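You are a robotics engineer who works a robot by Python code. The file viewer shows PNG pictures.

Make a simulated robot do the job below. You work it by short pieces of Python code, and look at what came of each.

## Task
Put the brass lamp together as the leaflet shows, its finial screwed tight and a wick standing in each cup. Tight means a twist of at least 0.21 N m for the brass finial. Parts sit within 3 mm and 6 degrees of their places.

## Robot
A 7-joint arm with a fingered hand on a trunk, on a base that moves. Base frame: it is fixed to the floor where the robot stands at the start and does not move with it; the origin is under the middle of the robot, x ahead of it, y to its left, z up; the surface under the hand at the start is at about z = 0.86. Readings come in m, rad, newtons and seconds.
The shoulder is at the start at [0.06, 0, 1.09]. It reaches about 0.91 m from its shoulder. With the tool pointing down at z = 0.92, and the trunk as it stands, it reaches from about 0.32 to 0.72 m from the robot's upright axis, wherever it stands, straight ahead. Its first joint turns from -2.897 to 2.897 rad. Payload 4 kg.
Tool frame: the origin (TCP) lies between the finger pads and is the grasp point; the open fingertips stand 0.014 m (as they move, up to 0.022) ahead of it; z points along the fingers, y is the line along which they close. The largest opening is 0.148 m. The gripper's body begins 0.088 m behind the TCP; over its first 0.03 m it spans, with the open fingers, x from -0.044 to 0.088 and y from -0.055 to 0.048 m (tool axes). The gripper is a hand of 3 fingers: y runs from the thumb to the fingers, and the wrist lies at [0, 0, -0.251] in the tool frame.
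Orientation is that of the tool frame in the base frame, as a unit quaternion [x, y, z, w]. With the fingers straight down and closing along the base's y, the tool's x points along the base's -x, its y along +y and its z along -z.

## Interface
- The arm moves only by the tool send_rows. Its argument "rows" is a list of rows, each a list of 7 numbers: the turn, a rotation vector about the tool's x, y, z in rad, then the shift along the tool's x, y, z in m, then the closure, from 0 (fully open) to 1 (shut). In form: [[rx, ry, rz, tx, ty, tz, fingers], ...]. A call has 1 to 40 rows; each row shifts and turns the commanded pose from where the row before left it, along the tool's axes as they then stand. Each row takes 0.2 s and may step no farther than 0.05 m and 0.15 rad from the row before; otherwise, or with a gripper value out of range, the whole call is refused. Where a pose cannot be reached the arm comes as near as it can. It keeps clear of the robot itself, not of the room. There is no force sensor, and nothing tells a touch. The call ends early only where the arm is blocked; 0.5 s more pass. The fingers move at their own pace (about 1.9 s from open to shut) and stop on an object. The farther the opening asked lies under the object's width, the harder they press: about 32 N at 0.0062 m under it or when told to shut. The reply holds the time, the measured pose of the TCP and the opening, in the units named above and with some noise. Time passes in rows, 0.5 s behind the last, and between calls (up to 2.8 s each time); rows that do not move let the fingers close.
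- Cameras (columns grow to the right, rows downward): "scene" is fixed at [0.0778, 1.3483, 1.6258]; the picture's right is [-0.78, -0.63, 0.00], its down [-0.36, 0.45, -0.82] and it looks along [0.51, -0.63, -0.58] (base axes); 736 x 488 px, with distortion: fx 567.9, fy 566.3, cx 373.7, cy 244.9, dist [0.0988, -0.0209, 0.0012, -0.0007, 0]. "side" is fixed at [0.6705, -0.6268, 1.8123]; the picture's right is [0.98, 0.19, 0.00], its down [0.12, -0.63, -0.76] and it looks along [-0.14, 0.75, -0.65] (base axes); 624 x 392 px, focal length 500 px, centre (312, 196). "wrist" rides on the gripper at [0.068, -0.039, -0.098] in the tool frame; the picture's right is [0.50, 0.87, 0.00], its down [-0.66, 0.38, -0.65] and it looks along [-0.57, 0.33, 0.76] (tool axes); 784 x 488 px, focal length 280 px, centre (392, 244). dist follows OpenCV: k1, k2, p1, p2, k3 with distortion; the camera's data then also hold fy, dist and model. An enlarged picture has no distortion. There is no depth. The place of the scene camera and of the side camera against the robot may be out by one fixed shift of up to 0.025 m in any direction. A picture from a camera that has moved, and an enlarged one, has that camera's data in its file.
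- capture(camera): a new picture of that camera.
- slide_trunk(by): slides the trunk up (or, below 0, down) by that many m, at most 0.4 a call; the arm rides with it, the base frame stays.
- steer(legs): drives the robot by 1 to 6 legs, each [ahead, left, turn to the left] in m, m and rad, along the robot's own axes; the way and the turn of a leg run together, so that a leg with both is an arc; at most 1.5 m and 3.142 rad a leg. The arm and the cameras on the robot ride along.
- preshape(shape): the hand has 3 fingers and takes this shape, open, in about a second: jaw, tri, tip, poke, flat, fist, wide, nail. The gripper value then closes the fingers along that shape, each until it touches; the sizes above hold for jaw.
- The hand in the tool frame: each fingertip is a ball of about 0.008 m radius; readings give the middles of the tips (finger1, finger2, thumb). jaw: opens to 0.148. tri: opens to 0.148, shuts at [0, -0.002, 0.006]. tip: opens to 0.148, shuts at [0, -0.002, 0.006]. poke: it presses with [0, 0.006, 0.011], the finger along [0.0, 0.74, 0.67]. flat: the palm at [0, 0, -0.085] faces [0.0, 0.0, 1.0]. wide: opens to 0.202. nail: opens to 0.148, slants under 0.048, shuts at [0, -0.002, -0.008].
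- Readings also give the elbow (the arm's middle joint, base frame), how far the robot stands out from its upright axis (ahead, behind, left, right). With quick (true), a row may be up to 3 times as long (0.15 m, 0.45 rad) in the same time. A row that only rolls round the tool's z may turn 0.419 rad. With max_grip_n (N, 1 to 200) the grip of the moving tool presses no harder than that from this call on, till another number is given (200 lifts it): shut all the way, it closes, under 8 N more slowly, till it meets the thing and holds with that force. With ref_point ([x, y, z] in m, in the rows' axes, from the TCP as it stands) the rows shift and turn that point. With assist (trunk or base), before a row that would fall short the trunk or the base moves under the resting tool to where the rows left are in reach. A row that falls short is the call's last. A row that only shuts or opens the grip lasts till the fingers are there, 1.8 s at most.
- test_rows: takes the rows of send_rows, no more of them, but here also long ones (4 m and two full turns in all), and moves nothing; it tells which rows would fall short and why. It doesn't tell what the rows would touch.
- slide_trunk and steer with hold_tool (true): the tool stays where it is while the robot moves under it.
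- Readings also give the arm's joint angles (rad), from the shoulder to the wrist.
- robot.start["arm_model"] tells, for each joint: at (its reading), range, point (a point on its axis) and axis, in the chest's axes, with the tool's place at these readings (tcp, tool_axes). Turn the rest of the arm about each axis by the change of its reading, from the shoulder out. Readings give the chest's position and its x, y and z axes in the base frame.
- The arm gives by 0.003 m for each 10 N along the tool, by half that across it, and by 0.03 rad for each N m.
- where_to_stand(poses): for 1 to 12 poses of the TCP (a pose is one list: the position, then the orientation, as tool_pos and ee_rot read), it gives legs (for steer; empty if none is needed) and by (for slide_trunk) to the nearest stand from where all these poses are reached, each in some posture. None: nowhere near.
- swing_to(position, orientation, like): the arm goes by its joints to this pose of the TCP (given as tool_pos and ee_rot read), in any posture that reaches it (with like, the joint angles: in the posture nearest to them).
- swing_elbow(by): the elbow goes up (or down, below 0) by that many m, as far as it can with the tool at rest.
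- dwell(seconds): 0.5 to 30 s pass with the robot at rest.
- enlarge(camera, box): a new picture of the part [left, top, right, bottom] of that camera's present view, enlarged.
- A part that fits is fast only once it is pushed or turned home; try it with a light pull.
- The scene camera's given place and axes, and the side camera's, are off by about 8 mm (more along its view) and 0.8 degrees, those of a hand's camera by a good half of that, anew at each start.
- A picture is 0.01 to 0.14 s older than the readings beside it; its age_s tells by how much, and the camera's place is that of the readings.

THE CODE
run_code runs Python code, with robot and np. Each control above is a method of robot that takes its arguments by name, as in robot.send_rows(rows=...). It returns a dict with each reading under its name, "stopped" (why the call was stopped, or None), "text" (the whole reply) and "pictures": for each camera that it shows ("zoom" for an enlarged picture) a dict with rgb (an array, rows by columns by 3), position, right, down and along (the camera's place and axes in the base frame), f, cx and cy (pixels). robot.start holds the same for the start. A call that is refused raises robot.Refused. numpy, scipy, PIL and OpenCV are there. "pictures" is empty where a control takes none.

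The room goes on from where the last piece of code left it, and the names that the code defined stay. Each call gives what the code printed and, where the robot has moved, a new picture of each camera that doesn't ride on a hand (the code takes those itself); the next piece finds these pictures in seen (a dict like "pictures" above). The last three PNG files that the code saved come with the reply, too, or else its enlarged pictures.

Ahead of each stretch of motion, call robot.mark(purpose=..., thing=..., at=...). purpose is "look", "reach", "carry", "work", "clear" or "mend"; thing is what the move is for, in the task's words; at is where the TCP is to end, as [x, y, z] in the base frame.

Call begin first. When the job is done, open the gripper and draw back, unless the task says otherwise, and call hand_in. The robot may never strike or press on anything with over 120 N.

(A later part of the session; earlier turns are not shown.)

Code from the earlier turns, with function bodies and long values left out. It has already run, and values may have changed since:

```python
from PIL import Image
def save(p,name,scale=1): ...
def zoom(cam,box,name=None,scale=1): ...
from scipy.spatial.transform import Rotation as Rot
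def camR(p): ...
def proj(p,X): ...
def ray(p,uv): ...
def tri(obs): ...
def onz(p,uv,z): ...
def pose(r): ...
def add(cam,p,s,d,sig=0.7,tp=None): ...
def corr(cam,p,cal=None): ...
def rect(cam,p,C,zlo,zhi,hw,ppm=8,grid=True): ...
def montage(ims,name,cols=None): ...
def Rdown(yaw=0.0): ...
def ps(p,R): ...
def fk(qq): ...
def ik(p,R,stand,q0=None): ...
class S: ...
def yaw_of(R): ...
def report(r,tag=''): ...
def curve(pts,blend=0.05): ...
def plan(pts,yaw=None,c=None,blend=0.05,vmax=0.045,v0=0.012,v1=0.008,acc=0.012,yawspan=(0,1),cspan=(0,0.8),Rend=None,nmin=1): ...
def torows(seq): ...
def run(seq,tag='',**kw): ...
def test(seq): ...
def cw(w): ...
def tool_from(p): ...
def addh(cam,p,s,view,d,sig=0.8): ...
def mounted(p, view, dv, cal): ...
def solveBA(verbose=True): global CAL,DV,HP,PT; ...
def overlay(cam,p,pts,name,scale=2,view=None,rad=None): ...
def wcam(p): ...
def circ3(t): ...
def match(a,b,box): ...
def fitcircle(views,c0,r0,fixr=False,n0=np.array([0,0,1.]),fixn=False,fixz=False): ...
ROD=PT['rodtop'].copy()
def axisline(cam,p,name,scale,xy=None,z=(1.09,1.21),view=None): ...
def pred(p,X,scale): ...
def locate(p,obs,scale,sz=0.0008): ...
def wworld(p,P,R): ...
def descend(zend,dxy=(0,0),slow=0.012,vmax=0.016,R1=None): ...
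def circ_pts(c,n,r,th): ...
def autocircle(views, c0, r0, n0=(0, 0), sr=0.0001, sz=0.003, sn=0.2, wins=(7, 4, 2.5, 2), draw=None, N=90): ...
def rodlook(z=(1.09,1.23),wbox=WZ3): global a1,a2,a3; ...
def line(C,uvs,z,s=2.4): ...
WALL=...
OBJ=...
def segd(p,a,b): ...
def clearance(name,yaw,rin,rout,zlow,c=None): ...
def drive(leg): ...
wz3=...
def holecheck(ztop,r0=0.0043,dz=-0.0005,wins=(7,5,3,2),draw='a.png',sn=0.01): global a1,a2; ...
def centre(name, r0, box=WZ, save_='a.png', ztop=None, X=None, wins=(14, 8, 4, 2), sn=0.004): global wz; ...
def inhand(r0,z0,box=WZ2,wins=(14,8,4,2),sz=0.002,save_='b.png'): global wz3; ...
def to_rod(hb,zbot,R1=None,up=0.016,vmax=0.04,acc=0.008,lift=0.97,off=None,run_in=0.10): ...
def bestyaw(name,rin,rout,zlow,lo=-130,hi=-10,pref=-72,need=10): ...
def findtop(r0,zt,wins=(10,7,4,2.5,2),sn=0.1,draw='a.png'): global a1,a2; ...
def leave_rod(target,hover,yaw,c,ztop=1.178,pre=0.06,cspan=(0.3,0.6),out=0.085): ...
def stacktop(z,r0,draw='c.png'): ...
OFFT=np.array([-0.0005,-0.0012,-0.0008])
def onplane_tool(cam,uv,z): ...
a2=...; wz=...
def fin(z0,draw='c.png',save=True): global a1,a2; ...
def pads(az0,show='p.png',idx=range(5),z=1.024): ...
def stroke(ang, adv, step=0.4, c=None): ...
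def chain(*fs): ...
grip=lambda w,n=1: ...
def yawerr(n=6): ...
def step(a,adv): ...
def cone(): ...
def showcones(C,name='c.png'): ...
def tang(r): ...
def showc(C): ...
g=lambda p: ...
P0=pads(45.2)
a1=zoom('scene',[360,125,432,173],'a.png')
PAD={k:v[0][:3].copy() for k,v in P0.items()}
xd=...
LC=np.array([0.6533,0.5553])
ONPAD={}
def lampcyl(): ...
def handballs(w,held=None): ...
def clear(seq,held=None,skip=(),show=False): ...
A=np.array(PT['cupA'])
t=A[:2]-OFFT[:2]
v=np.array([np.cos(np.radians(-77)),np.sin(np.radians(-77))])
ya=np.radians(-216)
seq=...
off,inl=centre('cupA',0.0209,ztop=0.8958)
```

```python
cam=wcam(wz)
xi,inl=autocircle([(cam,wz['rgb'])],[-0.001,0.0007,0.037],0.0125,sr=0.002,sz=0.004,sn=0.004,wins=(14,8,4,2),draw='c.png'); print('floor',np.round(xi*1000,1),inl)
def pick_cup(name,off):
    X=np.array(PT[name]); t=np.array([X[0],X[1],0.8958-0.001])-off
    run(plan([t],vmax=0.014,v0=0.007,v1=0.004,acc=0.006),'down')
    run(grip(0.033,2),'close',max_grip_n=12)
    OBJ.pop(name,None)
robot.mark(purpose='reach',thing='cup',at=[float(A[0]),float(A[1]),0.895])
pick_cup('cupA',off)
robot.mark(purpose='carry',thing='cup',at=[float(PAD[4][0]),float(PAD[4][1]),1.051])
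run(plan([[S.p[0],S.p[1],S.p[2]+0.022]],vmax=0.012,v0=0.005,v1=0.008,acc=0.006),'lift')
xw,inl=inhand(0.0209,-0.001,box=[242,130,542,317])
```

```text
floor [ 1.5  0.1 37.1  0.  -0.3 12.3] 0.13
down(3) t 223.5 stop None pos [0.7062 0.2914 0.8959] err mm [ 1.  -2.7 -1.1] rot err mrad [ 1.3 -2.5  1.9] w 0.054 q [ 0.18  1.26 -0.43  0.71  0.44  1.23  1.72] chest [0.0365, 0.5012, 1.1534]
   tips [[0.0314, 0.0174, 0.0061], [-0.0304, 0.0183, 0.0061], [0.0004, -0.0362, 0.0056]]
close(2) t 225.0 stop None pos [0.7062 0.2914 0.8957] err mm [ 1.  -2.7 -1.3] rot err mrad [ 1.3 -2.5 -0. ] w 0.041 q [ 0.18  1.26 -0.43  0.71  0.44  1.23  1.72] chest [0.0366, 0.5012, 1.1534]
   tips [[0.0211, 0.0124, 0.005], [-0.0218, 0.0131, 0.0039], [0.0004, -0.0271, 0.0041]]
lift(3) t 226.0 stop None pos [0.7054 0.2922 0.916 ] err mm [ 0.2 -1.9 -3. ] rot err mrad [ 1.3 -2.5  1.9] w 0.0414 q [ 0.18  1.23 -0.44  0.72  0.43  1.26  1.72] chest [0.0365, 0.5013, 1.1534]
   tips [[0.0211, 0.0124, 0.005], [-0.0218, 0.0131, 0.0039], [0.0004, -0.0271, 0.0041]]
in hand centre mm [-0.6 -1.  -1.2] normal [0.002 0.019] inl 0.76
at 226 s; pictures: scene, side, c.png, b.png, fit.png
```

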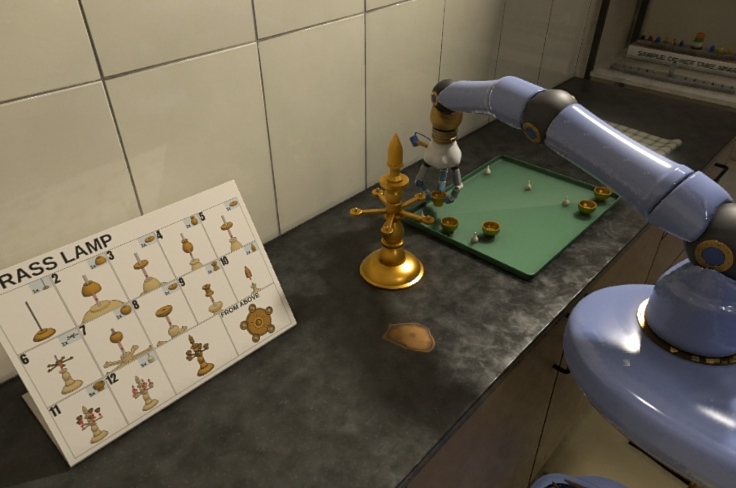

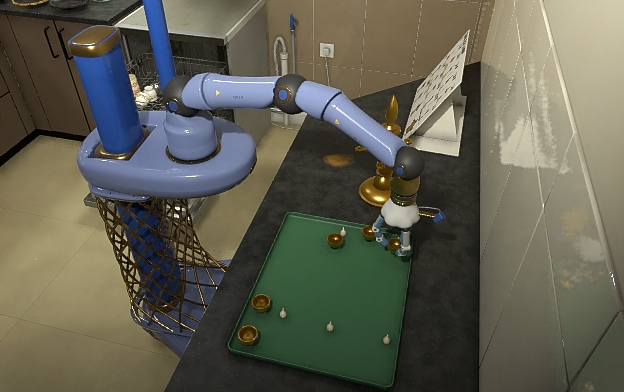

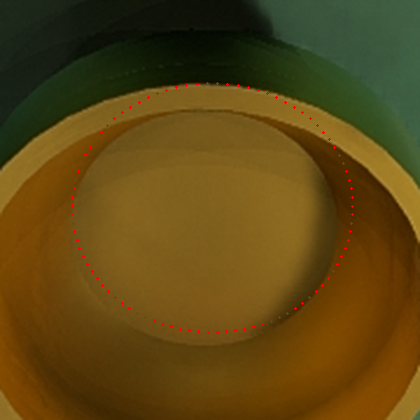

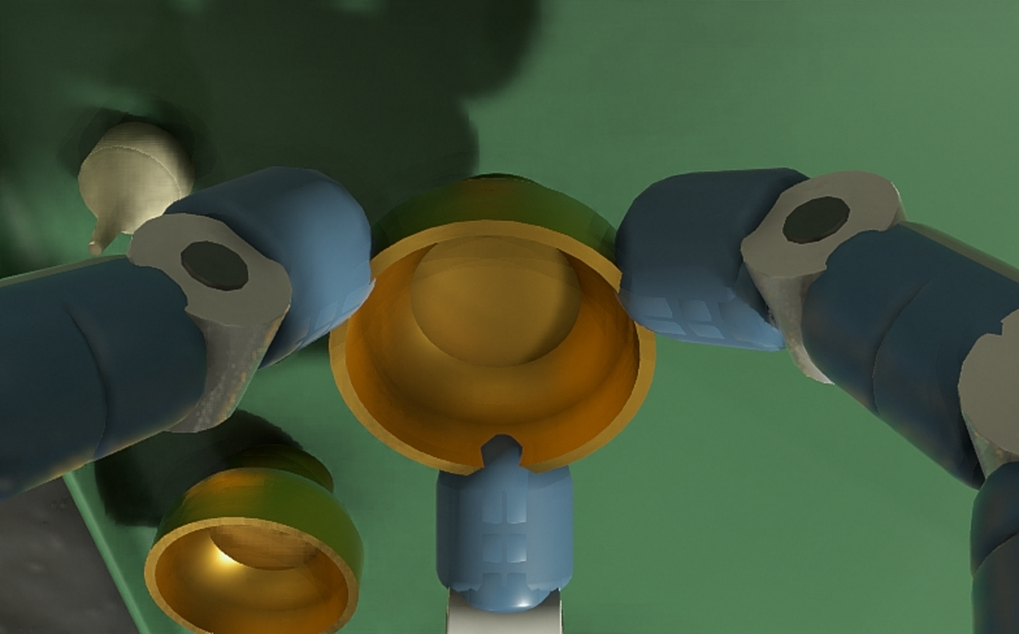

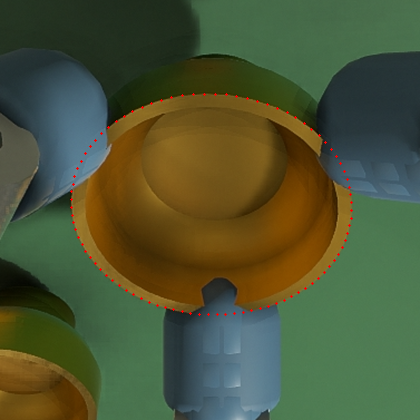

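```python
print(S.last['elbow'])
def foot(xw): return np.array(xw[:3])+0.029*np.array([xw[3],xw[4],1.0])
def cup_target(k,yaw,xw,off,zb=1.0355):
    return np.array([PAD[k][0],PAD[k][1],zb])-Rdown(yaw)@foot(xw)-np.array(off)
y4=np.radians(-180); t=cup_target(4,y4,xw,[-0.0003,-0.0012,-0.0012])
seq=plan([[S.p[0],S.p[1],0.98],[t[0],t[1]-0.10,t[2]+0.016],[t[0],t[1],t[2]+0.016],t],yaw=y4,blend=[0.04,0.04,0.014],vmax=0.04,v0=0.01,v1=0.004,acc=0.008,yawspan=(0.15,0.7))
clear(seq,held='cup',show=True); tx=robot.test_rows(rows=torows(seq))['text']; print(tx)
def cupcheck(k,zrim,draw='a.png',sn=0.05):
    global a1,a2
    p=PAD[k]; V=[]
    for cam,h in (('scene',(36,24)),('side',(30,19))):
        full=robot.capture(camera=cam)['pictures'][cam] if cam not in FULL else FULL[cam]; FULL[cam]=full
        u,v_=np.array(proj(corr(cam,full),np.array([p[0],p[1],1.045]))).reshape(-1)[:2]
        z=zoom(cam,[int(u-h[0]),int(v_-h[1]),int(u+h[0]),int(v_+h[1])]); V.append((corr(cam,z),z['rgb']))
    xf,inl=autocircle(V,[p[0],p[1],zrim],0.0209,sr=0.0001,wins=(12,7,4,2),draw=draw,sn=sn)
    M=Image.new('RGB',(1360,488)); M.paste(Image.fromarray(np.asarray(V[0][1]).astype(np.uint8)),(0,0)); M.paste(Image.fromarray(np.asarray(V[1][1]).astype(np.uint8)),(736,0)); M.save('b.png')
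    ft=xf[:3]-0.029*np.array([xf[3],xf[4],1]); e=ft[:2]-p[:2]
    print('rim off',np.round((xf[:2]-p[:2])*1000,1),'foot off',np.round(e*1000,1),'rim z %.4f'%xf[2],'tilt',np.round(xf[3:5],3),'inl',inl); return e,xf,V
FULL={}
```

```text
[0.4166, 0.4268, 1.2388]
0 [0.7052 0.2941 0.9328] yaw 144 w 33 clear 26 th vs (0.714,0.351,0.895)
1 [0.7054 0.2951 0.9541] yaw 145 w 33 clear 39 th vs (0.714,0.351,0.895)
2 [0.7067 0.3045 0.9812] yaw 151 w 33 clear 54 cup vs (0.714,0.351,0.895)
3 [0.7103 0.3288 1.0076] yaw 156 w 33 clear 71 cup vs (0.714,0.351,0.895)
4 [0.7147 0.359  1.0316] yaw 161 w 33 clear 93 cup vs (0.714,0.351,0.895)
5 [0.7191 0.3892 1.0556] yaw 167 w 33 clear 77 th vs (0.723,0.520,1.023)
6 [0.7225 0.4228 1.0743] yaw 172 w 33 clear 62 th vs (0.723,0.520,1.023)
7 [0.7236 0.4588 1.0805] yaw 178 w 33 clear 44 th vs (0.723,0.520,1.031)
8 [0.7236 0.4883 1.0805] yaw -180 w 33 clear 29 cup vs (0.723,0.520,1.031)
9 [0.7236 0.5101 1.0803] yaw -180 w 33 clear 19 body vs (0.653,0.555,1.160)
10 [0.7236 0.5201 1.0713] yaw -180 w 33 clear 11 body vs (0.653,0.555,1.160)
11 [0.7236 0.5206 1.0645] yaw -180 w 33 clear 7 cup vs (0.723,0.520,1.031)
every row is in reach
fingertips at the last pose, as now bent (base frame): [[0.745, 0.507, 1.059], [0.702, 0.506, 1.059], [0.724, 0.546, 1.059]]
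at 226 s; pictures: scene, side
```

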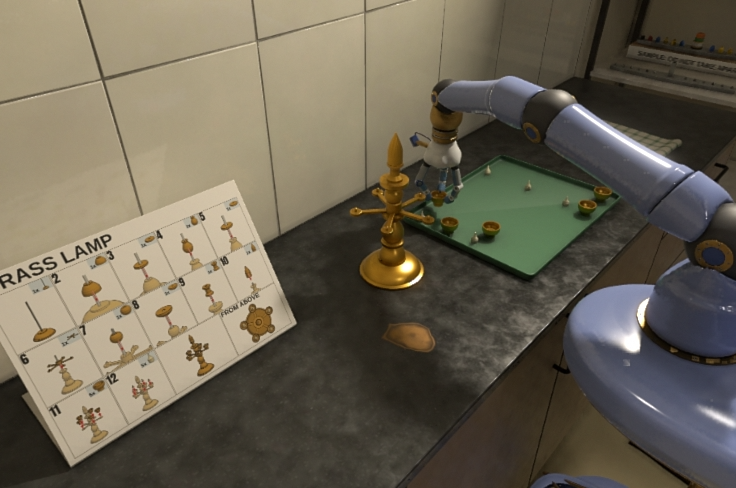

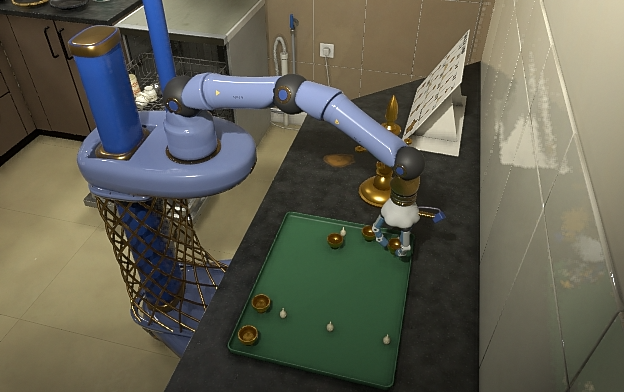

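```python
run(seq,'to pad4'); e,xf,V=cupcheck(4,1.0645)
```

```text
to pad4(12) t 228.9 stop None pos [0.7244 0.5188 1.0631] err mm [ 0.8 -1.8 -1.4] rot err mrad [ 2. -2. -4.] w 0.0406 q [-0.16  1.01 -0.4   0.67  0.34  1.5   1.48] chest [0.0368, 0.5022, 1.1518]
   tips [[0.0209, 0.0127, 0.0046], [-0.0218, 0.0131, 0.0039], [0.0004, -0.0271, 0.0041]]
rim off [0.5 0.3] foot off [0.3 0.5] rim z 1.0639 tilt [ 0.006 -0.009] inl 0.42
at 229 s; pictures: scene, side, a.png, b.png
```

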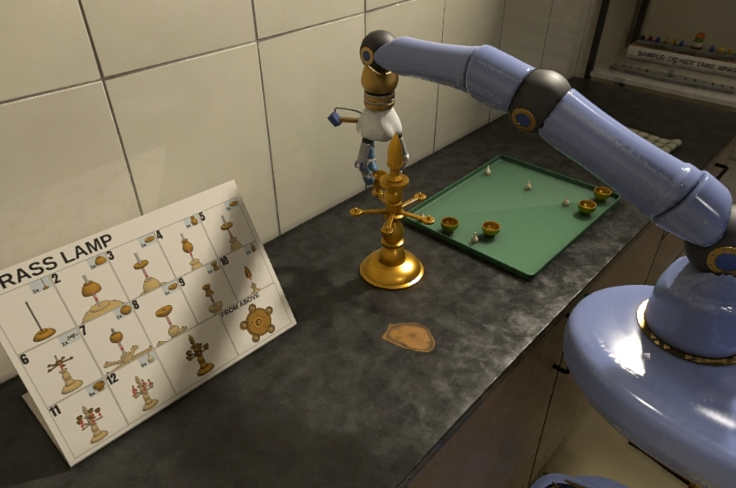

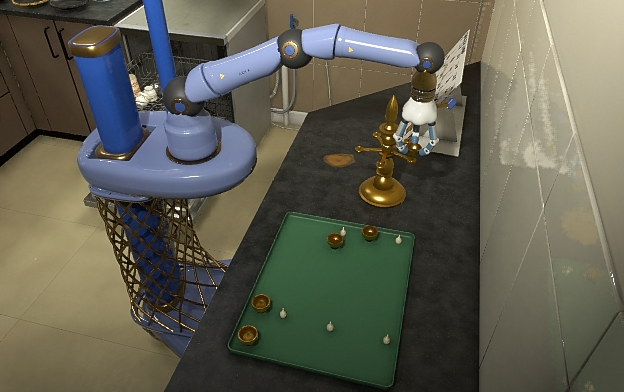

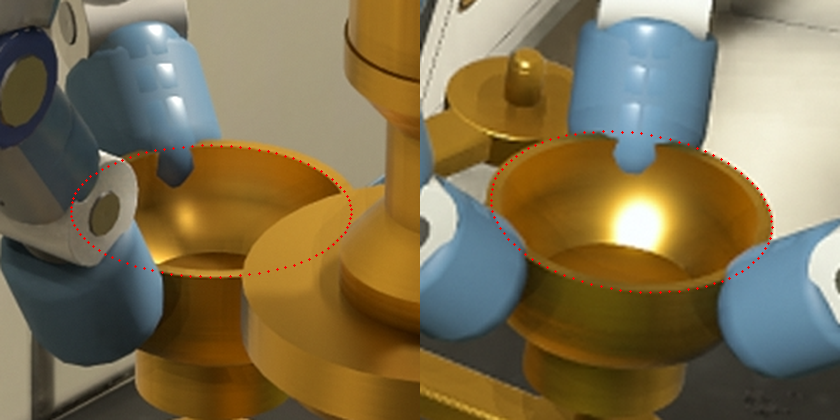

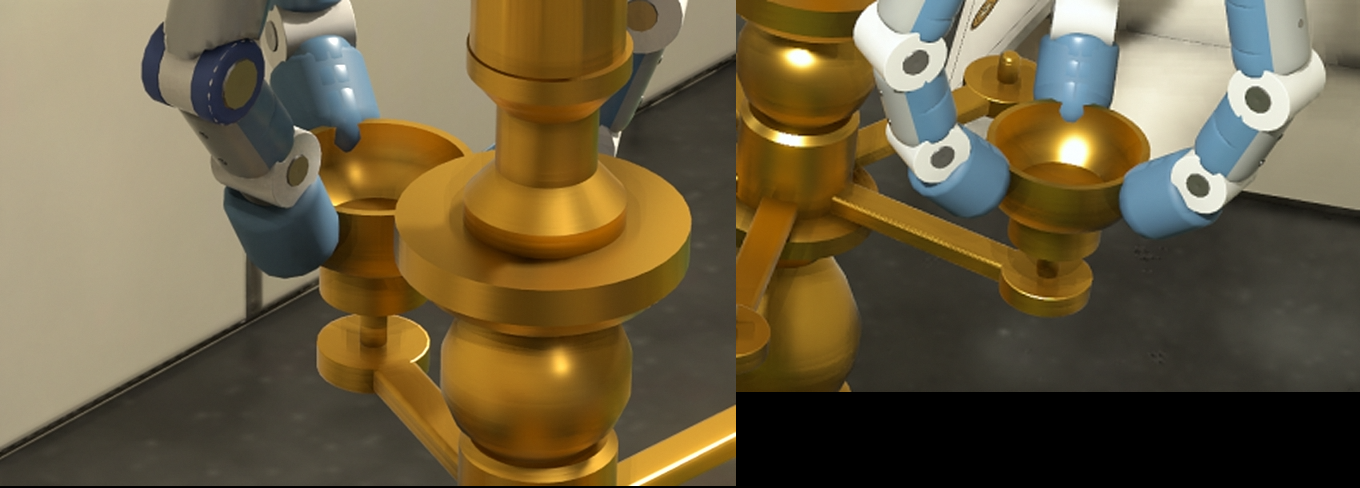

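```python
def footcheck(k,V,z,draw='c.png'):
    p=PAD[k]; x,inl=autocircle(V,[p[0],p[1],z],0.0119,sr=0.00005,sz=0.0007,sn=0.01,wins=(8,5,3,2),draw=draw)
    e=x[:2]-p[:2]; print('foot circle off',np.round(e*1000,1),'z %.4f'%x[2],inl); return e,x
e2,x2=footcheck(4,V,xf[2]-0.029)
```

```text
foot circle off [ 0.2 -0.6] z 1.0352 0.43
at 229 s; pictures: c.png
```

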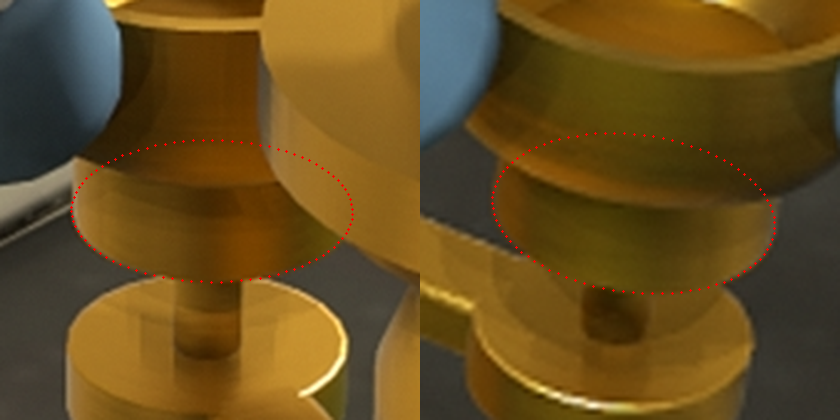

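```python
run(descend(S.p[2]-(x2[2]-PAD[4][2])-0.001,(-0.0005,0.0003),vmax=0.004),'down')
e,xf,V=cupcheck(4,1.0518); e2,x2=footcheck(4,V,xf[2]-0.029)
```

```text
down(4) t 230.0 stop None pos [0.723  0.5187 1.0506] err mm [-0.1 -2.2 -0.4] rot err mrad [ 2. -2. -4.] w 0.0363 q [-0.17  1.01 -0.4   0.71  0.34  1.46  1.48] chest [0.0363, 0.5022, 1.1519]
   tips [[0.0203, 0.0112, 0.0051], [-0.0201, 0.011, 0.0057], [-0.0001, -0.0241, 0.0035]]
rim off [ 0.5 -0. ] foot off [0.3 0.2] rim z 1.0516 tilt [ 0.007 -0.006] inl 0.33
foot circle off [ 0.4 -0. ] z 1.0223 0.35
at 230 s; pictures: scene, side, a.png, b.png, c.png
```

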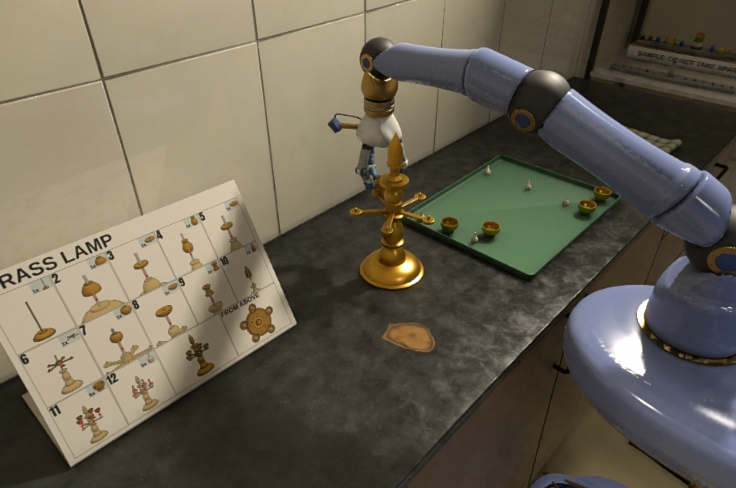

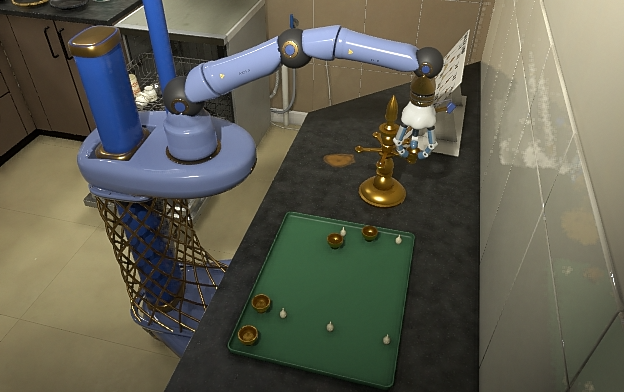

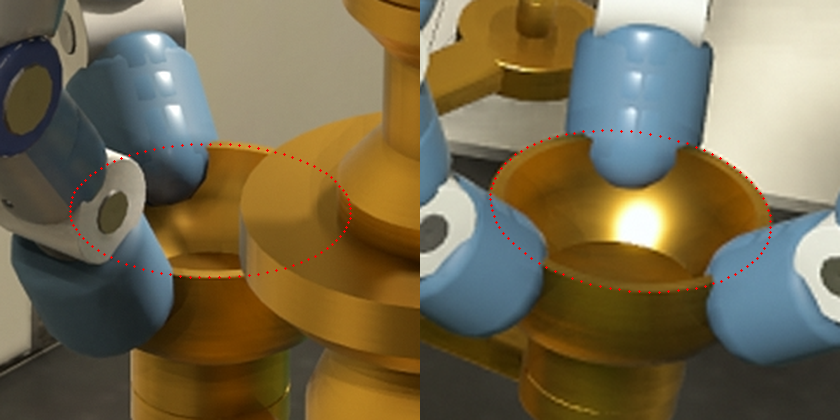

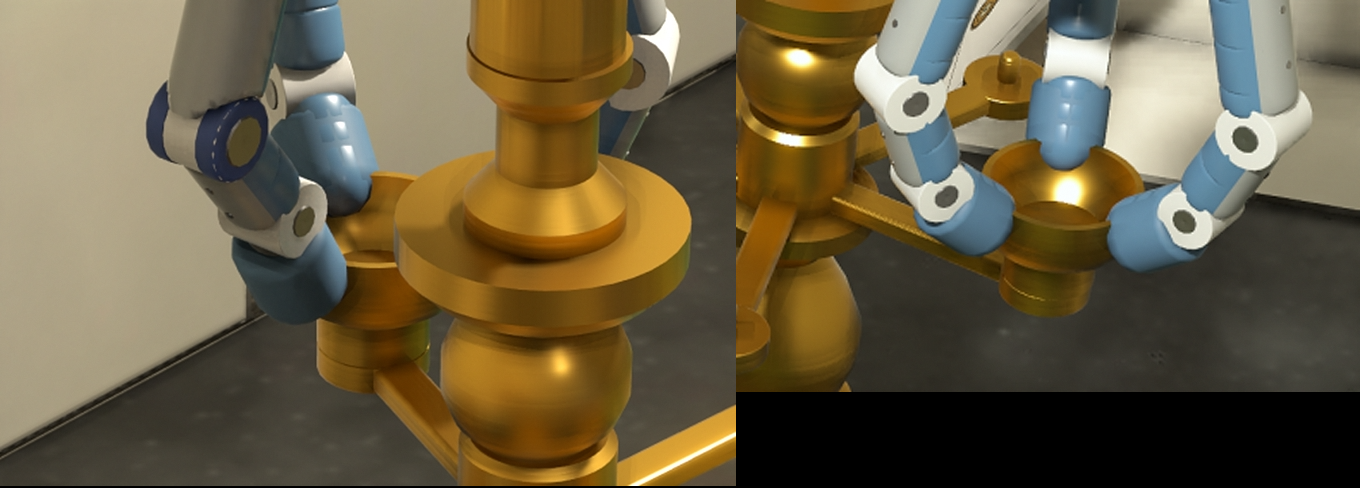

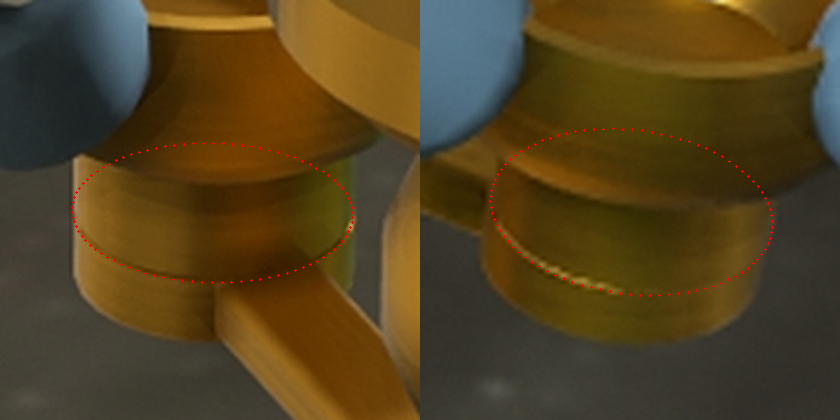

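```python
wz=zoom('wrist',[242,130,542,317],'c.png')
robot.mark(purpose='clear',thing='cup',at=[float(PAD[4][0]),float(PAD[4][1]),1.085])
run(grip(0.054),'release')
e,xf,V=cupcheck(4,1.0518)
```

```text
release(1) t 231.5 stop None pos [0.7225 0.5198 1.0488] err mm [-0.6 -1.1 -2.2] rot err mrad [ 2. -2. -4.] w 0.0534 q [-0.17  1.01 -0.4   0.71  0.34  1.46  1.48] chest [0.0365, 0.5022, 1.1518]
   tips [[0.0299, 0.0168, 0.0059], [-0.0295, 0.0171, 0.0056], [0.0002, -0.0353, 0.0061]]
rim off [ 0.4 -0.2] foot off [ 0.4 -0.3] rim z 1.0517 tilt [-0.001  0.002] inl 0.73
at 232 s; pictures: scene, side, c.png, a.png, b.png
```

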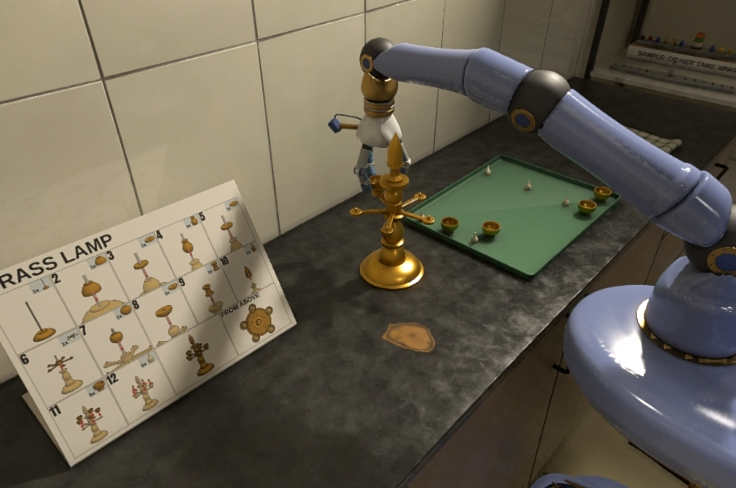

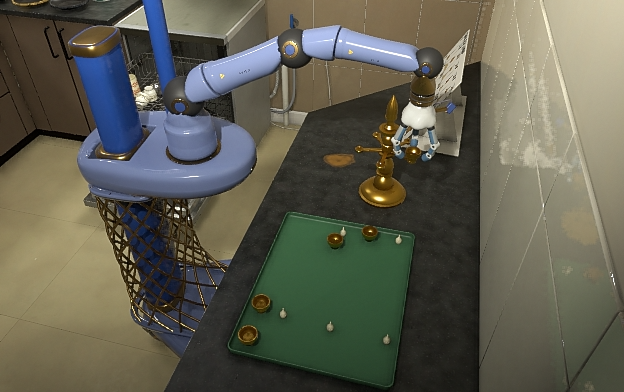

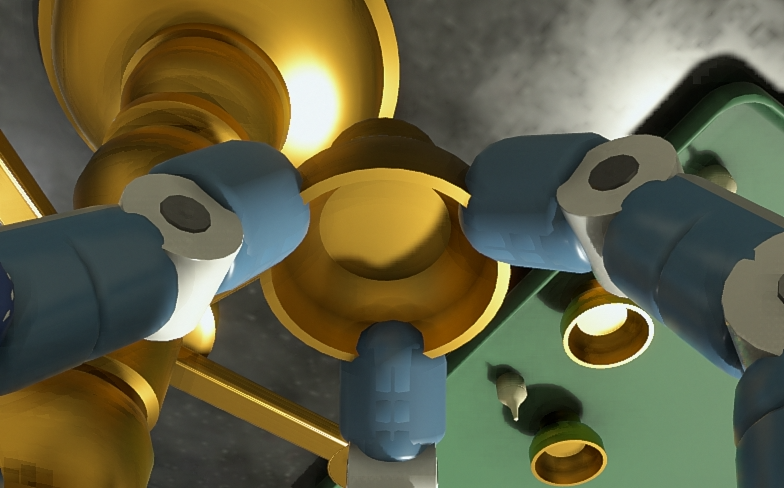

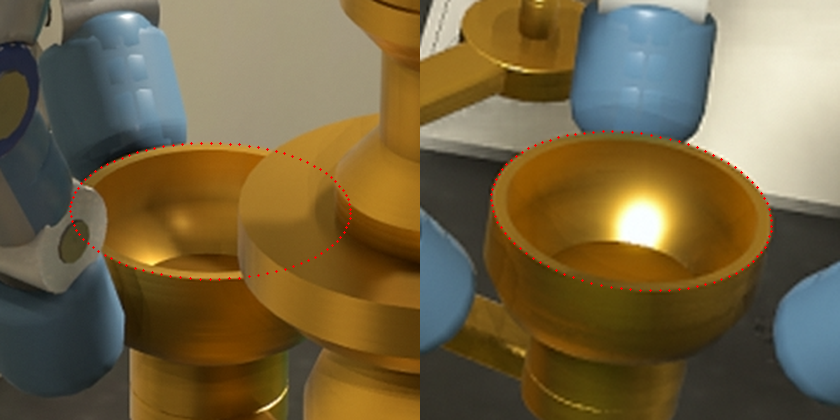

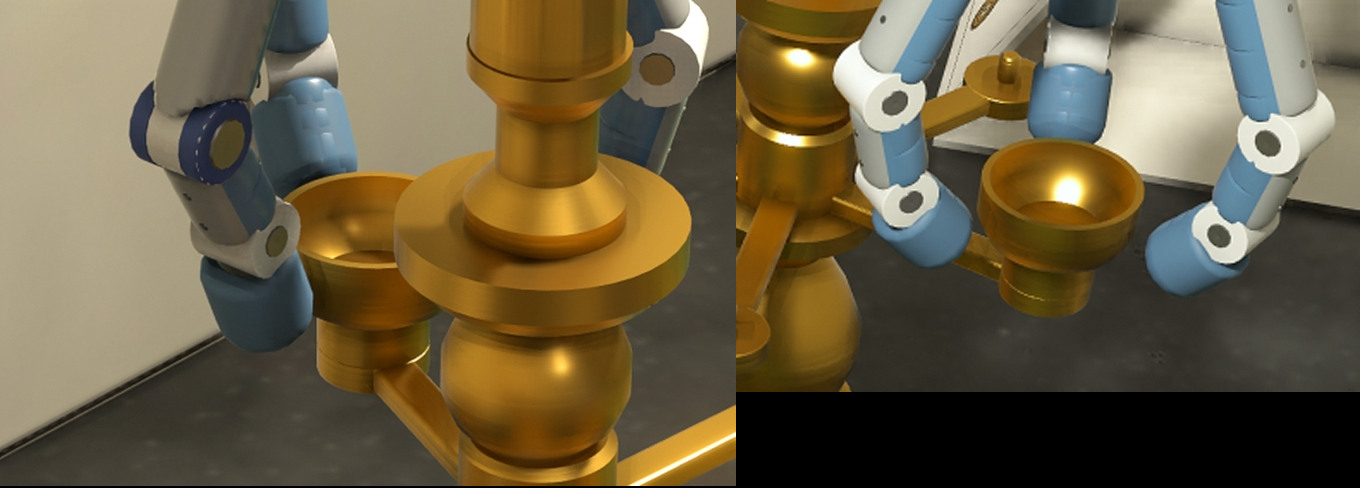

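```python
ONPAD[4]=1.0517
def yawdeg(R=None): 
    R=S.R if R is None else R; return np.degrees(np.arctan2(-R[1,0],-R[0,0]))
for y in range(-170,-80,8): print(y,clearance('cupB',np.radians(y),0.03,0.040,0.878),clearance('cupB',np.radians(y),0.03,0.052,0.885))
print(WALL)
```

```text
-170 [(-16.2, 'left'), (26.2, 'wickA')] [(16.9, 'cupC'), (17.8, 'wickA')]
-162 [(-14.6, 'left'), (23.2, 'wickA')] [(12.8, 'wickA'), (20.8, 'cupC')]
-154 [(-12.1, 'left'), (21.6, 'wickA')] [(9.8, 'wickA'), (26.1, 'cupC')]
-146 [(-9.1, 'left'), (17.4, 'left')] [(9.6, 'wickA'), (32.3, 'cupC')]
-138 [(-5.4, 'left'), (11.9, 'left')] [(12.1, 'wickA'), (33.4, 'wickB')]
-130 [(-1.1, 'left'), (6.7, 'left')] [(16.8, 'wickA'), (26.3, 'wickB')]
-122 [(1.7, 'left'), (3.6, 'left')] [(19.2, 'wickB'), (22.9, 'wickA')]
-114 [(-2.8, 'left'), (8.7, 'left')] [(12.3, 'wickB'), (29.7, 'wickA')]
-106 [(-6.8, 'left'), (14.0, 'left')] [(6.2, 'wickB'), (36.8, 'wickA')]
-98 [(-10.3, 'left'), (13.1, 'wickB')] [(1.9, 'wickB'), (32.4, 'cupC')]
-90 [(-13.2, 'left'), (12.5, 'wickB')] [(0.5, 'wickB'), (26.2, 'cupC')]
-82 [(-15.3, 'left'), (13.7, 'wickB')] [(2.9, 'wickB'), (20.9, 'cupC')]
{'near': [array([ 0.4902286 , -0.06185043]), array([ 0.63381625, -0.06960191])], 'far': [array([0.73994945, 0.16539725]), array([ 0.72722069, -0.05114284])], 'left': [array([0.41229633, 0.39864935]), array([0.74224671, 0.37829623])], 'front': [array([0.38776398, 0.16853058]), array([ 0.37243197, -0.0408945 ])]}
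at 232 s; pictures: none, as the robot has not moved
```

```python
def go(seq,tag,held=None,need=0.003,show=True,**kw):
    res=clear(seq,held=held,show=show); tx=robot.test_rows(rows=torows(seq))['text']
    if 'every row is in reach' not in tx: print('NOT RUN',tx); return None
    if min(r_[0] for r_ in res[1:-1] or res)<need: print('NOT RUN clearance'); return None
    return run(seq,tag,**kw)
X=np.array(PT['cupB']); t=X[:2]-[0.0003,-0.0012]
seq=plan([[S.p[0],S.p[1],1.085],[S.p[0]-0.005,S.p[1]-0.10,1.078],[t[0],t[1],0.975],[t[0],t[1],0.922]],yaw=np.radians(-124),c=cw(0.056),blend=[0.016,0.04,0.04],vmax=0.042,v0=0.010,v1=0.008,acc=0.010,yawspan=(0.3,0.9),cspan=(0.3,0.6))
robot.mark(purpose='reach',thing='cup',at=[float(X[0]),float(X[1]),0.895])
if go(seq,'to cupB'): off,inl=centre('cupB',0.0209,ztop=0.8958)
```

```text
0 [0.7231 0.5209 1.0635] yaw -180 w 54 clear 4 f2 vs (0.723,0.520,1.052)
1 [0.7229 0.5158 1.0817] yaw -180 w 54 clear 9 th vs (0.723,0.520,1.052)
2 [0.7216 0.4893 1.0828] yaw -180 w 54 clear 16 th vs (0.723,0.520,1.052)
3 [0.7198 0.4555 1.0803] yaw -177 w 54 clear 15 th vs (0.723,0.520,1.052)
4 [0.7115 0.4228 1.0699] yaw -169 w 55 clear 19 th vs (0.723,0.520,1.052)
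5 [0.694  0.4008 1.0482] yaw -161 w 55 clear 35 th vs (0.723,0.520,1.052)
6 [0.6741 0.3843 1.0236] yaw -154 w 56 clear 27 th vs (0.641,0.478,1.023)
7 [0.6542 0.3678 0.9989] yaw -146 w 56 clear 28 th vs (0.641,0.478,1.023)
8 [0.6406 0.3565 0.9727] yaw -138 w 56 clear 45 cam vs (0.641,0.478,1.031)
9 [0.6355 0.3522 0.9492] yaw -130 w 56 clear 24 cam vs (0.641,0.478,1.023)
10 [0.6348 0.3516 0.932 ] yaw -124 w 56 clear 11 cam vs (0.641,0.478,1.023)
11 [0.6348 0.3516 0.922 ] yaw -124 w 56 clear 7 cam vs (0.641,0.478,1.023)
to cupB(12) t 234.3 stop None pos [0.6341 0.3497 0.9225] err mm [-0.7 -1.9  0.5] rot err mrad [ 2.6  3.6 -0.9] w 0.0559 q [ 0.13  0.89 -0.24  1.35  0.23  0.93  0.17] chest [0.036, 0.5021, 1.1534]
   tips [[0.0314, 0.0174, 0.006], [-0.0307, 0.0171, 0.0061], [0.0006, -0.0362, 0.0057]]
part in tool [ 0.7  0.3 25.5] r 0.0209 inl 0.96 actual-cmd [-0.3 -1.6 -0.7] readings-cmd [-0.6 -0.9  0.9]
at 234 s; pictures: scene, side, a.png, fit.png
```

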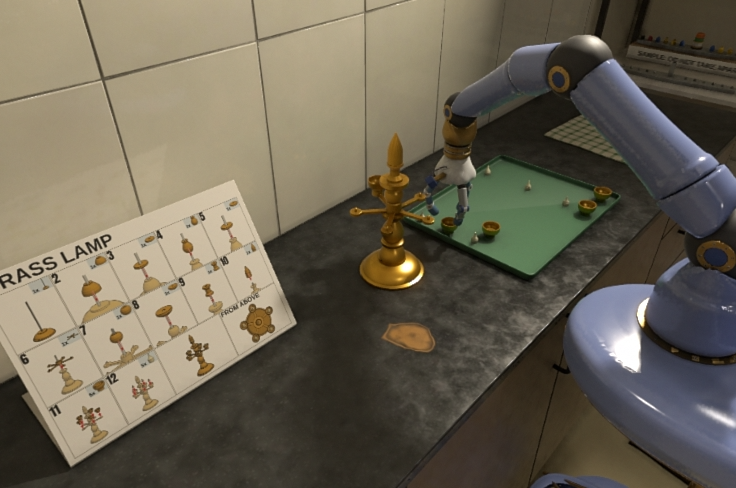

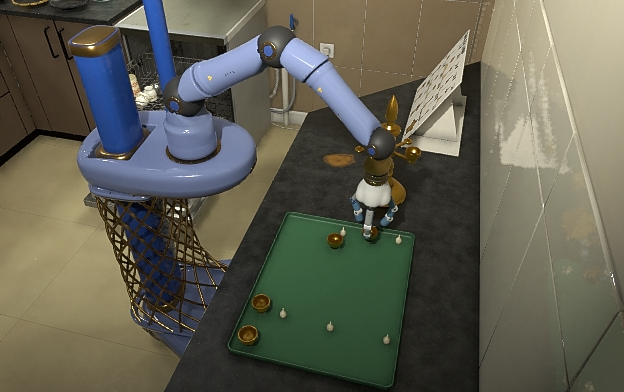

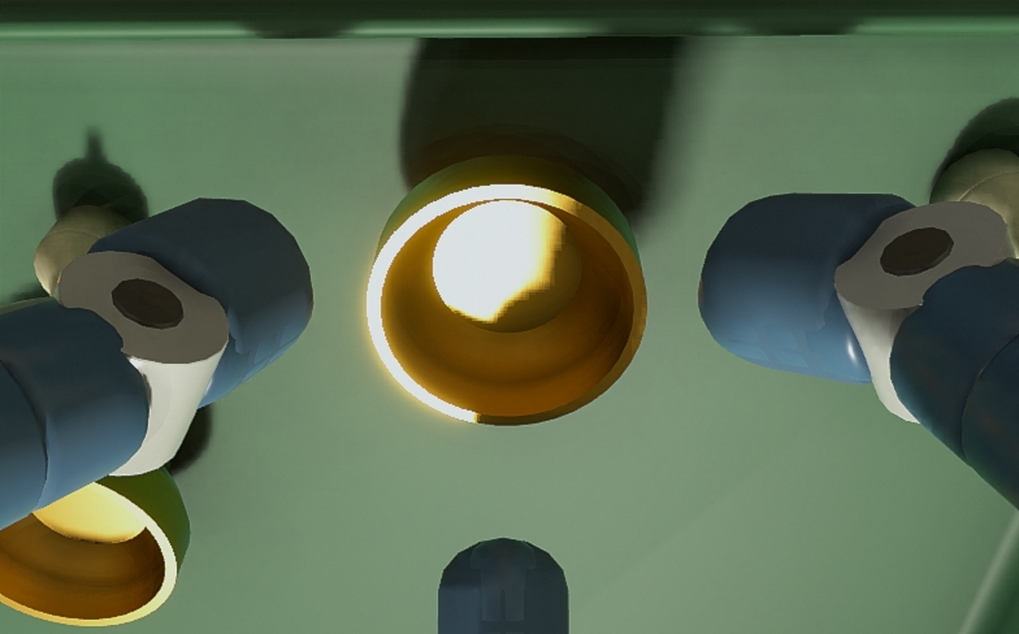

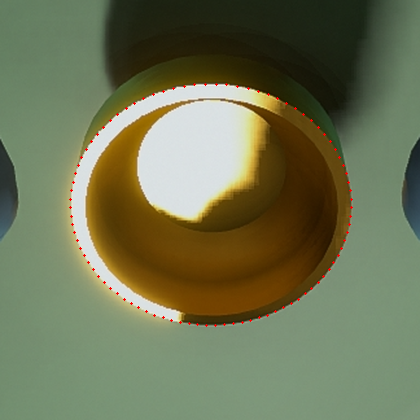

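```python
z1=zoom('scene',[400,160,490,235],'a.png'); z2=zoom('side',[340,135,430,205],'b.png')
pp=pose(S.last)[0]
for nm,z in (('scene',z1),('side',z2)):
    print(nm,[np.round(np.array(proj(corr(nm,z),pp+S.R@np.array(q))).ravel(),0) for q in ([0.068,-0.039,-0.098],[0.068+0.57*0.025,-0.039-0.33*0.025,-0.098-0.76*0.025])])
```

```text
scene [array([295., 182.]), array([268., 150.])]
side [array([274., 234.]), array([283., 181.])]
at 234 s; pictures: a.png, b.png
```

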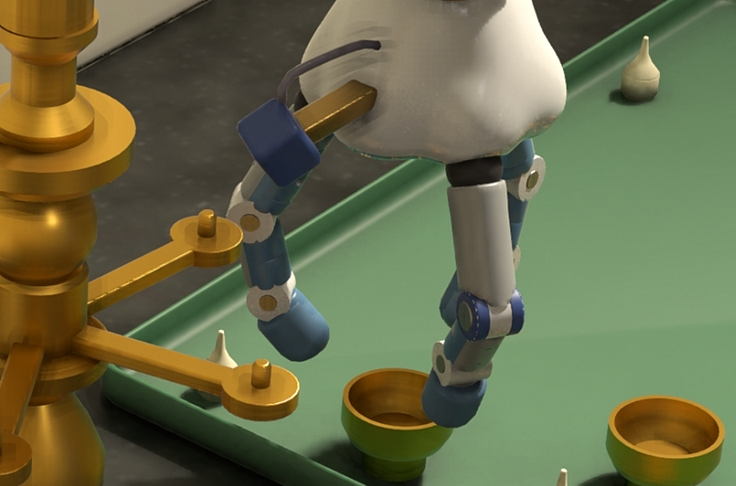

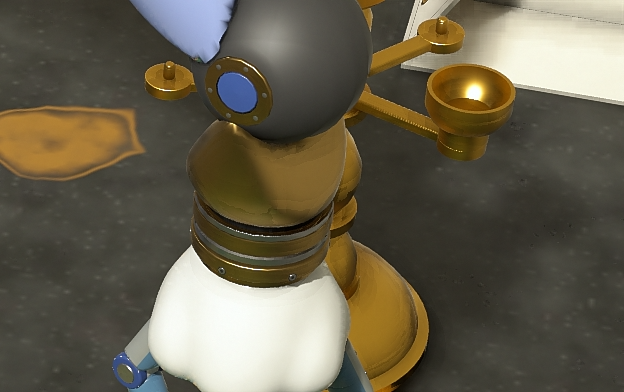

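```python
pick_cup('cupB',off+[0.0004,-0.0003,0])
robot.mark(purpose='carry',thing='cup',at=[float(PAD[0][0]),float(PAD[0][1]),1.051])
run(plan([[S.p[0],S.p[1],S.p[2]+0.022]],vmax=0.012,v0=0.005,v1=0.008,acc=0.006),'lift')
xw,inl=inhand(0.0209,-0.001,box=[242,130,542,317])
pol=lambda az,r,z:[LC[0]+r*np.cos(np.radians(az)),LC[1]+r*np.sin(np.radians(az)),z]
y0=np.radians(-105.4); t=cup_target(0,y0,xw,[-0.0003,-0.0012,-0.0010]); zz=t[2]+0.016
seq=plan([[S.p[0],S.p[1],0.955],pol(232,0.175,1.04),pol(185,0.128,zz),pol(140,0.122,zz),pol(92,0.122,zz),[t[0],t[1],zz],t],yaw=y0,blend=[0.025,0.04,0.04,0.04,0.035,0.014],vmax=0.04,v0=0.01,v1=0.004,acc=0.008,yawspan=(0.15,0.6))
clear(seq,held='cup',show=True); test(seq)
```

```text
down(3) t 235.3 stop None pos [0.6347 0.3516 0.8945] err mm [-0.3 -0.7 -1. ] rot err mrad [ 2.6  3.6 -0.9] w 0.0559 q [ 0.13  0.94 -0.23  1.35  0.24  0.88  0.17] chest [0.036, 0.5021, 1.1534]
   tips [[0.0314, 0.0174, 0.006], [-0.0307, 0.0171, 0.0061], [0.0006, -0.0362, 0.0057]]
close(2) t 236.6 stop None pos [0.6346 0.3514 0.8947] err mm [-0.4 -0.9 -0.8] rot err mrad [ 0.8  2.7 -0.9] w 0.0378 q [ 0.13  0.94 -0.23  1.35  0.24  0.88  0.17] chest [0.0359, 0.502, 1.1534]
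   tips [[0.0232, 0.0136, 0.006], [-0.0225, 0.0133, 0.0064], [0.0001, -0.0259, 0.0058]]
lift(3) t 237.7 stop None pos [0.6349 0.3519 0.9163] err mm [-0.1 -0.4 -1.2] rot err mrad [ 0.8  2.7 -0.9] w 0.0375 q [ 0.12  0.9  -0.24  1.35  0.23  0.92  0.18] chest [0.036, 0.5021, 1.1534]
   tips [[0.0224, 0.0141, 0.0056], [-0.0223, 0.0135, 0.0047], [-0.0002, -0.0253, 0.005]]
in hand centre mm [-1.4  1.4  1.8] normal [-0.039 -0.027] inl 0.54
0 [0.635  0.3523 0.9313] yaw -124 w 33 clear 7 cam vs (0.641,0.478,1.023)
1 [0.6313 0.3549 0.9516] yaw -124 w 33 clear 14 cam vs (0.641,0.478,1.023)
2 [0.6164 0.3658 0.9727] yaw -124 w 33 clear 26 cam vs (0.641,0.478,1.031)
3 [0.5936 0.3824 0.9943] yaw -121 w 33 clear 43 cam vs (0.641,0.478,1.031)
4 [0.5692 0.4003 1.0176] yaw -119 w 33 clear 38 f1 vs (0.641,0.478,1.023)
5 [0.5492 0.4246 1.0387] yaw -117 w 33 clear 39 f1 vs (0.641,0.478,1.023)
6 [0.5392 0.4579 1.0539] yaw -115 w 33 clear 48 f1 vs (0.641,0.478,1.023)
7 [0.5337 0.4937 1.0661] yaw -113 w 33 clear 36 f1 vs (0.576,0.543,1.031)
8 [0.5299 0.5299 1.0772] yaw -111 w 33 clear 33 f1 vs (0.576,0.543,1.031)
9 [0.5353 0.5671 1.0828] yaw -108 w 33 clear 36 cup vs (0.576,0.543,1.023)
10 [0.5484 0.603  1.0833] yaw -106 w 33 clear 44 cup vs (0.576,0.543,1.023)
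11 [0.5704 0.6339 1.0833] yaw -105 w 33 clear 36 f2 vs (0.653,0.555,1.093)
12 [0.6023 0.6544 1.0833] yaw -105 w 33 clear 24 f2 vs (0.653,0.555,1.093)
13 [0.6379 0.6676 1.0833] yaw -105 w 33 clear 22 f2 vs (0.653,0.555,1.093)
14 [0.6696 0.6552 1.0833] yaw -105 w 33 clear 20 f2 vs (0.653,0.555,1.093)
15 [0.6888 0.6352 1.0833] yaw -105 w 33 clear 17 f2 vs (0.653,0.555,1.093)
16 [0.7028 0.6203 1.0826] yaw -105 w 33 clear 18 body vs (0.653,0.555,1.175)
17 [0.7085 0.6144 1.0733] yaw -105 w 33 clear 13 body vs (0.653,0.555,1.160)
18 [0.7087 0.6141 1.0673] yaw -105 w 33 clear 9 cup vs (0.708,0.610,1.031)
every row is in reach
fingertips at the last pose, as now bent (base frame): [[0.728, 0.631, 1.062], [0.715, 0.588, 1.062], [0.684, 0.62, 1.062]]
at 238 s; pictures: scene, side, b.png, fit.png
```

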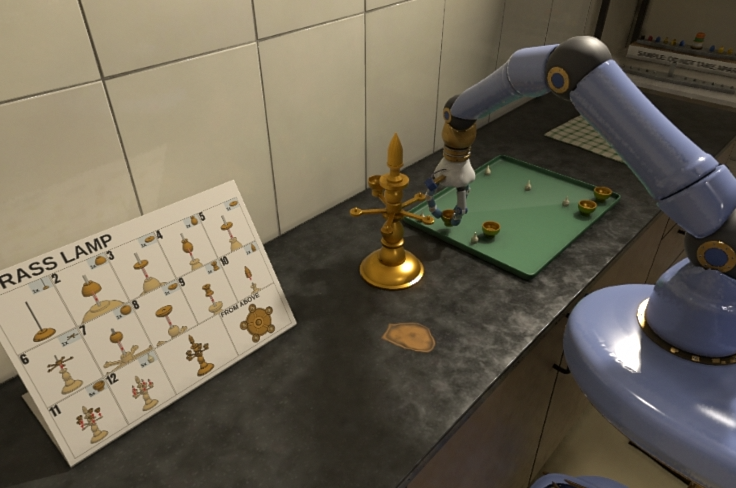

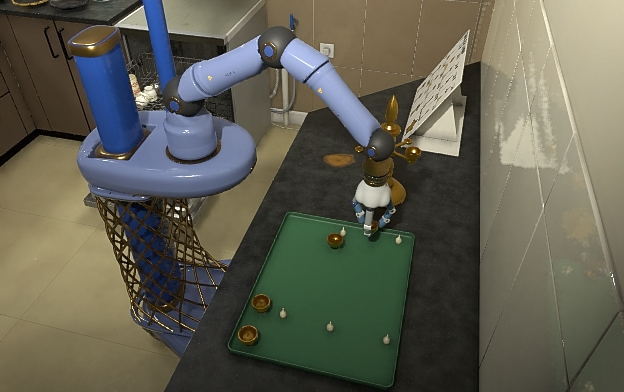

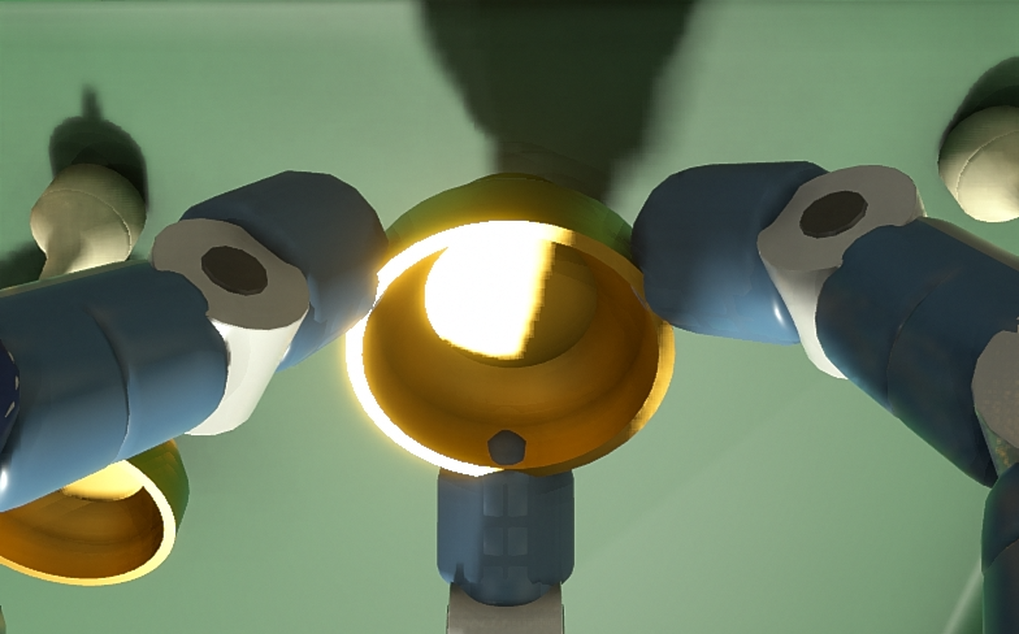

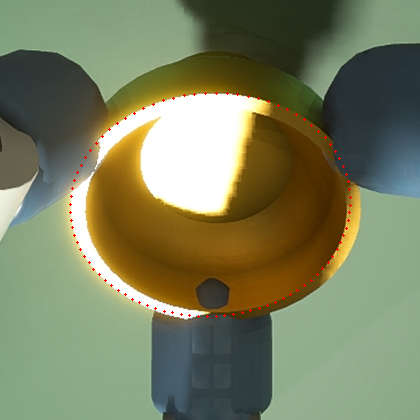

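```python
def cupinhand(pic=None):
    pic=wz3 if pic is None else pic; best=None
    for dx in (-0.001,0,0.001):
        for dy in (-0.001,0,0.001):
            x,inl=autocircle([(wcam(pic),pic['rgb'])],np.array([dx,dy,-0.0012]),0.0209,sr=0.00003,sz=0.001,sn=0.05,wins=(6,4,2))
            if best is None or inl>best[1]: best=(x,inl)
    x,inl=autocircle([(wcam(pic),pic['rgb'])],best[0][:3],0.0209,n0=best[0][3:5],sr=0.00003,sz=0.001,sn=0.05,wins=(2,),draw='fit.png')
    print('cup in hand',np.round(x[:3]*1000,1),np.round(x[3:5],3),inl); return x,inl
xw,inl=cupinhand()
if inl>0.62:
    t=cup_target(0,y0,xw,[-0.0003,-0.0012,-0.0010]); zz=t[2]+0.016
    seq=plan([[S.p[0],S.p[1],0.955],pol(232,0.175,1.04),pol(185,0.128,zz),pol(140,0.124,zz),pol(92,0.126,zz),[t[0],t[1],zz],t],yaw=y0,blend=[0.025,0.04,0.04,0.04,0.035,0.014],vmax=0.04,v0=0.01,v1=0.004,acc=0.008,yawspan=(0.15,0.6))
    if go(seq,'to pad0',held='cup',need=0.008,show=False):
        e,xf,V=cupcheck(0,1.0645); e2,x2=footcheck(0,V,xf[2]-0.029)
```

```text
cup in hand [ 0.9  0.7 -1.9] [0.001 0.008] 0.76
to pad0(19) t 241.8 stop None pos [0.7067 0.608  1.0622] err mm [-0.7 -2.9 -1.4] rot err mrad [ 1.2 -1.6  3.4] w 0.0375 q [-0.21  0.95 -0.1   0.76  0.08  1.44  0.41] chest [0.036, 0.5021, 1.1534]
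   tips [[0.0229, 0.0122, 0.0054], [-0.0223, 0.0135, 0.0047], [-0.0002, -0.0253, 0.005]]
rim off [-1. -1.] foot off [-1.4 -0.7] rim z 1.0644 tilt [ 0.012 -0.009] inl 0.46
foot circle off [-0.6 -1. ] z 1.0357 0.46
at 242 s; pictures: scene, side, a.png, b.png, c.png
```

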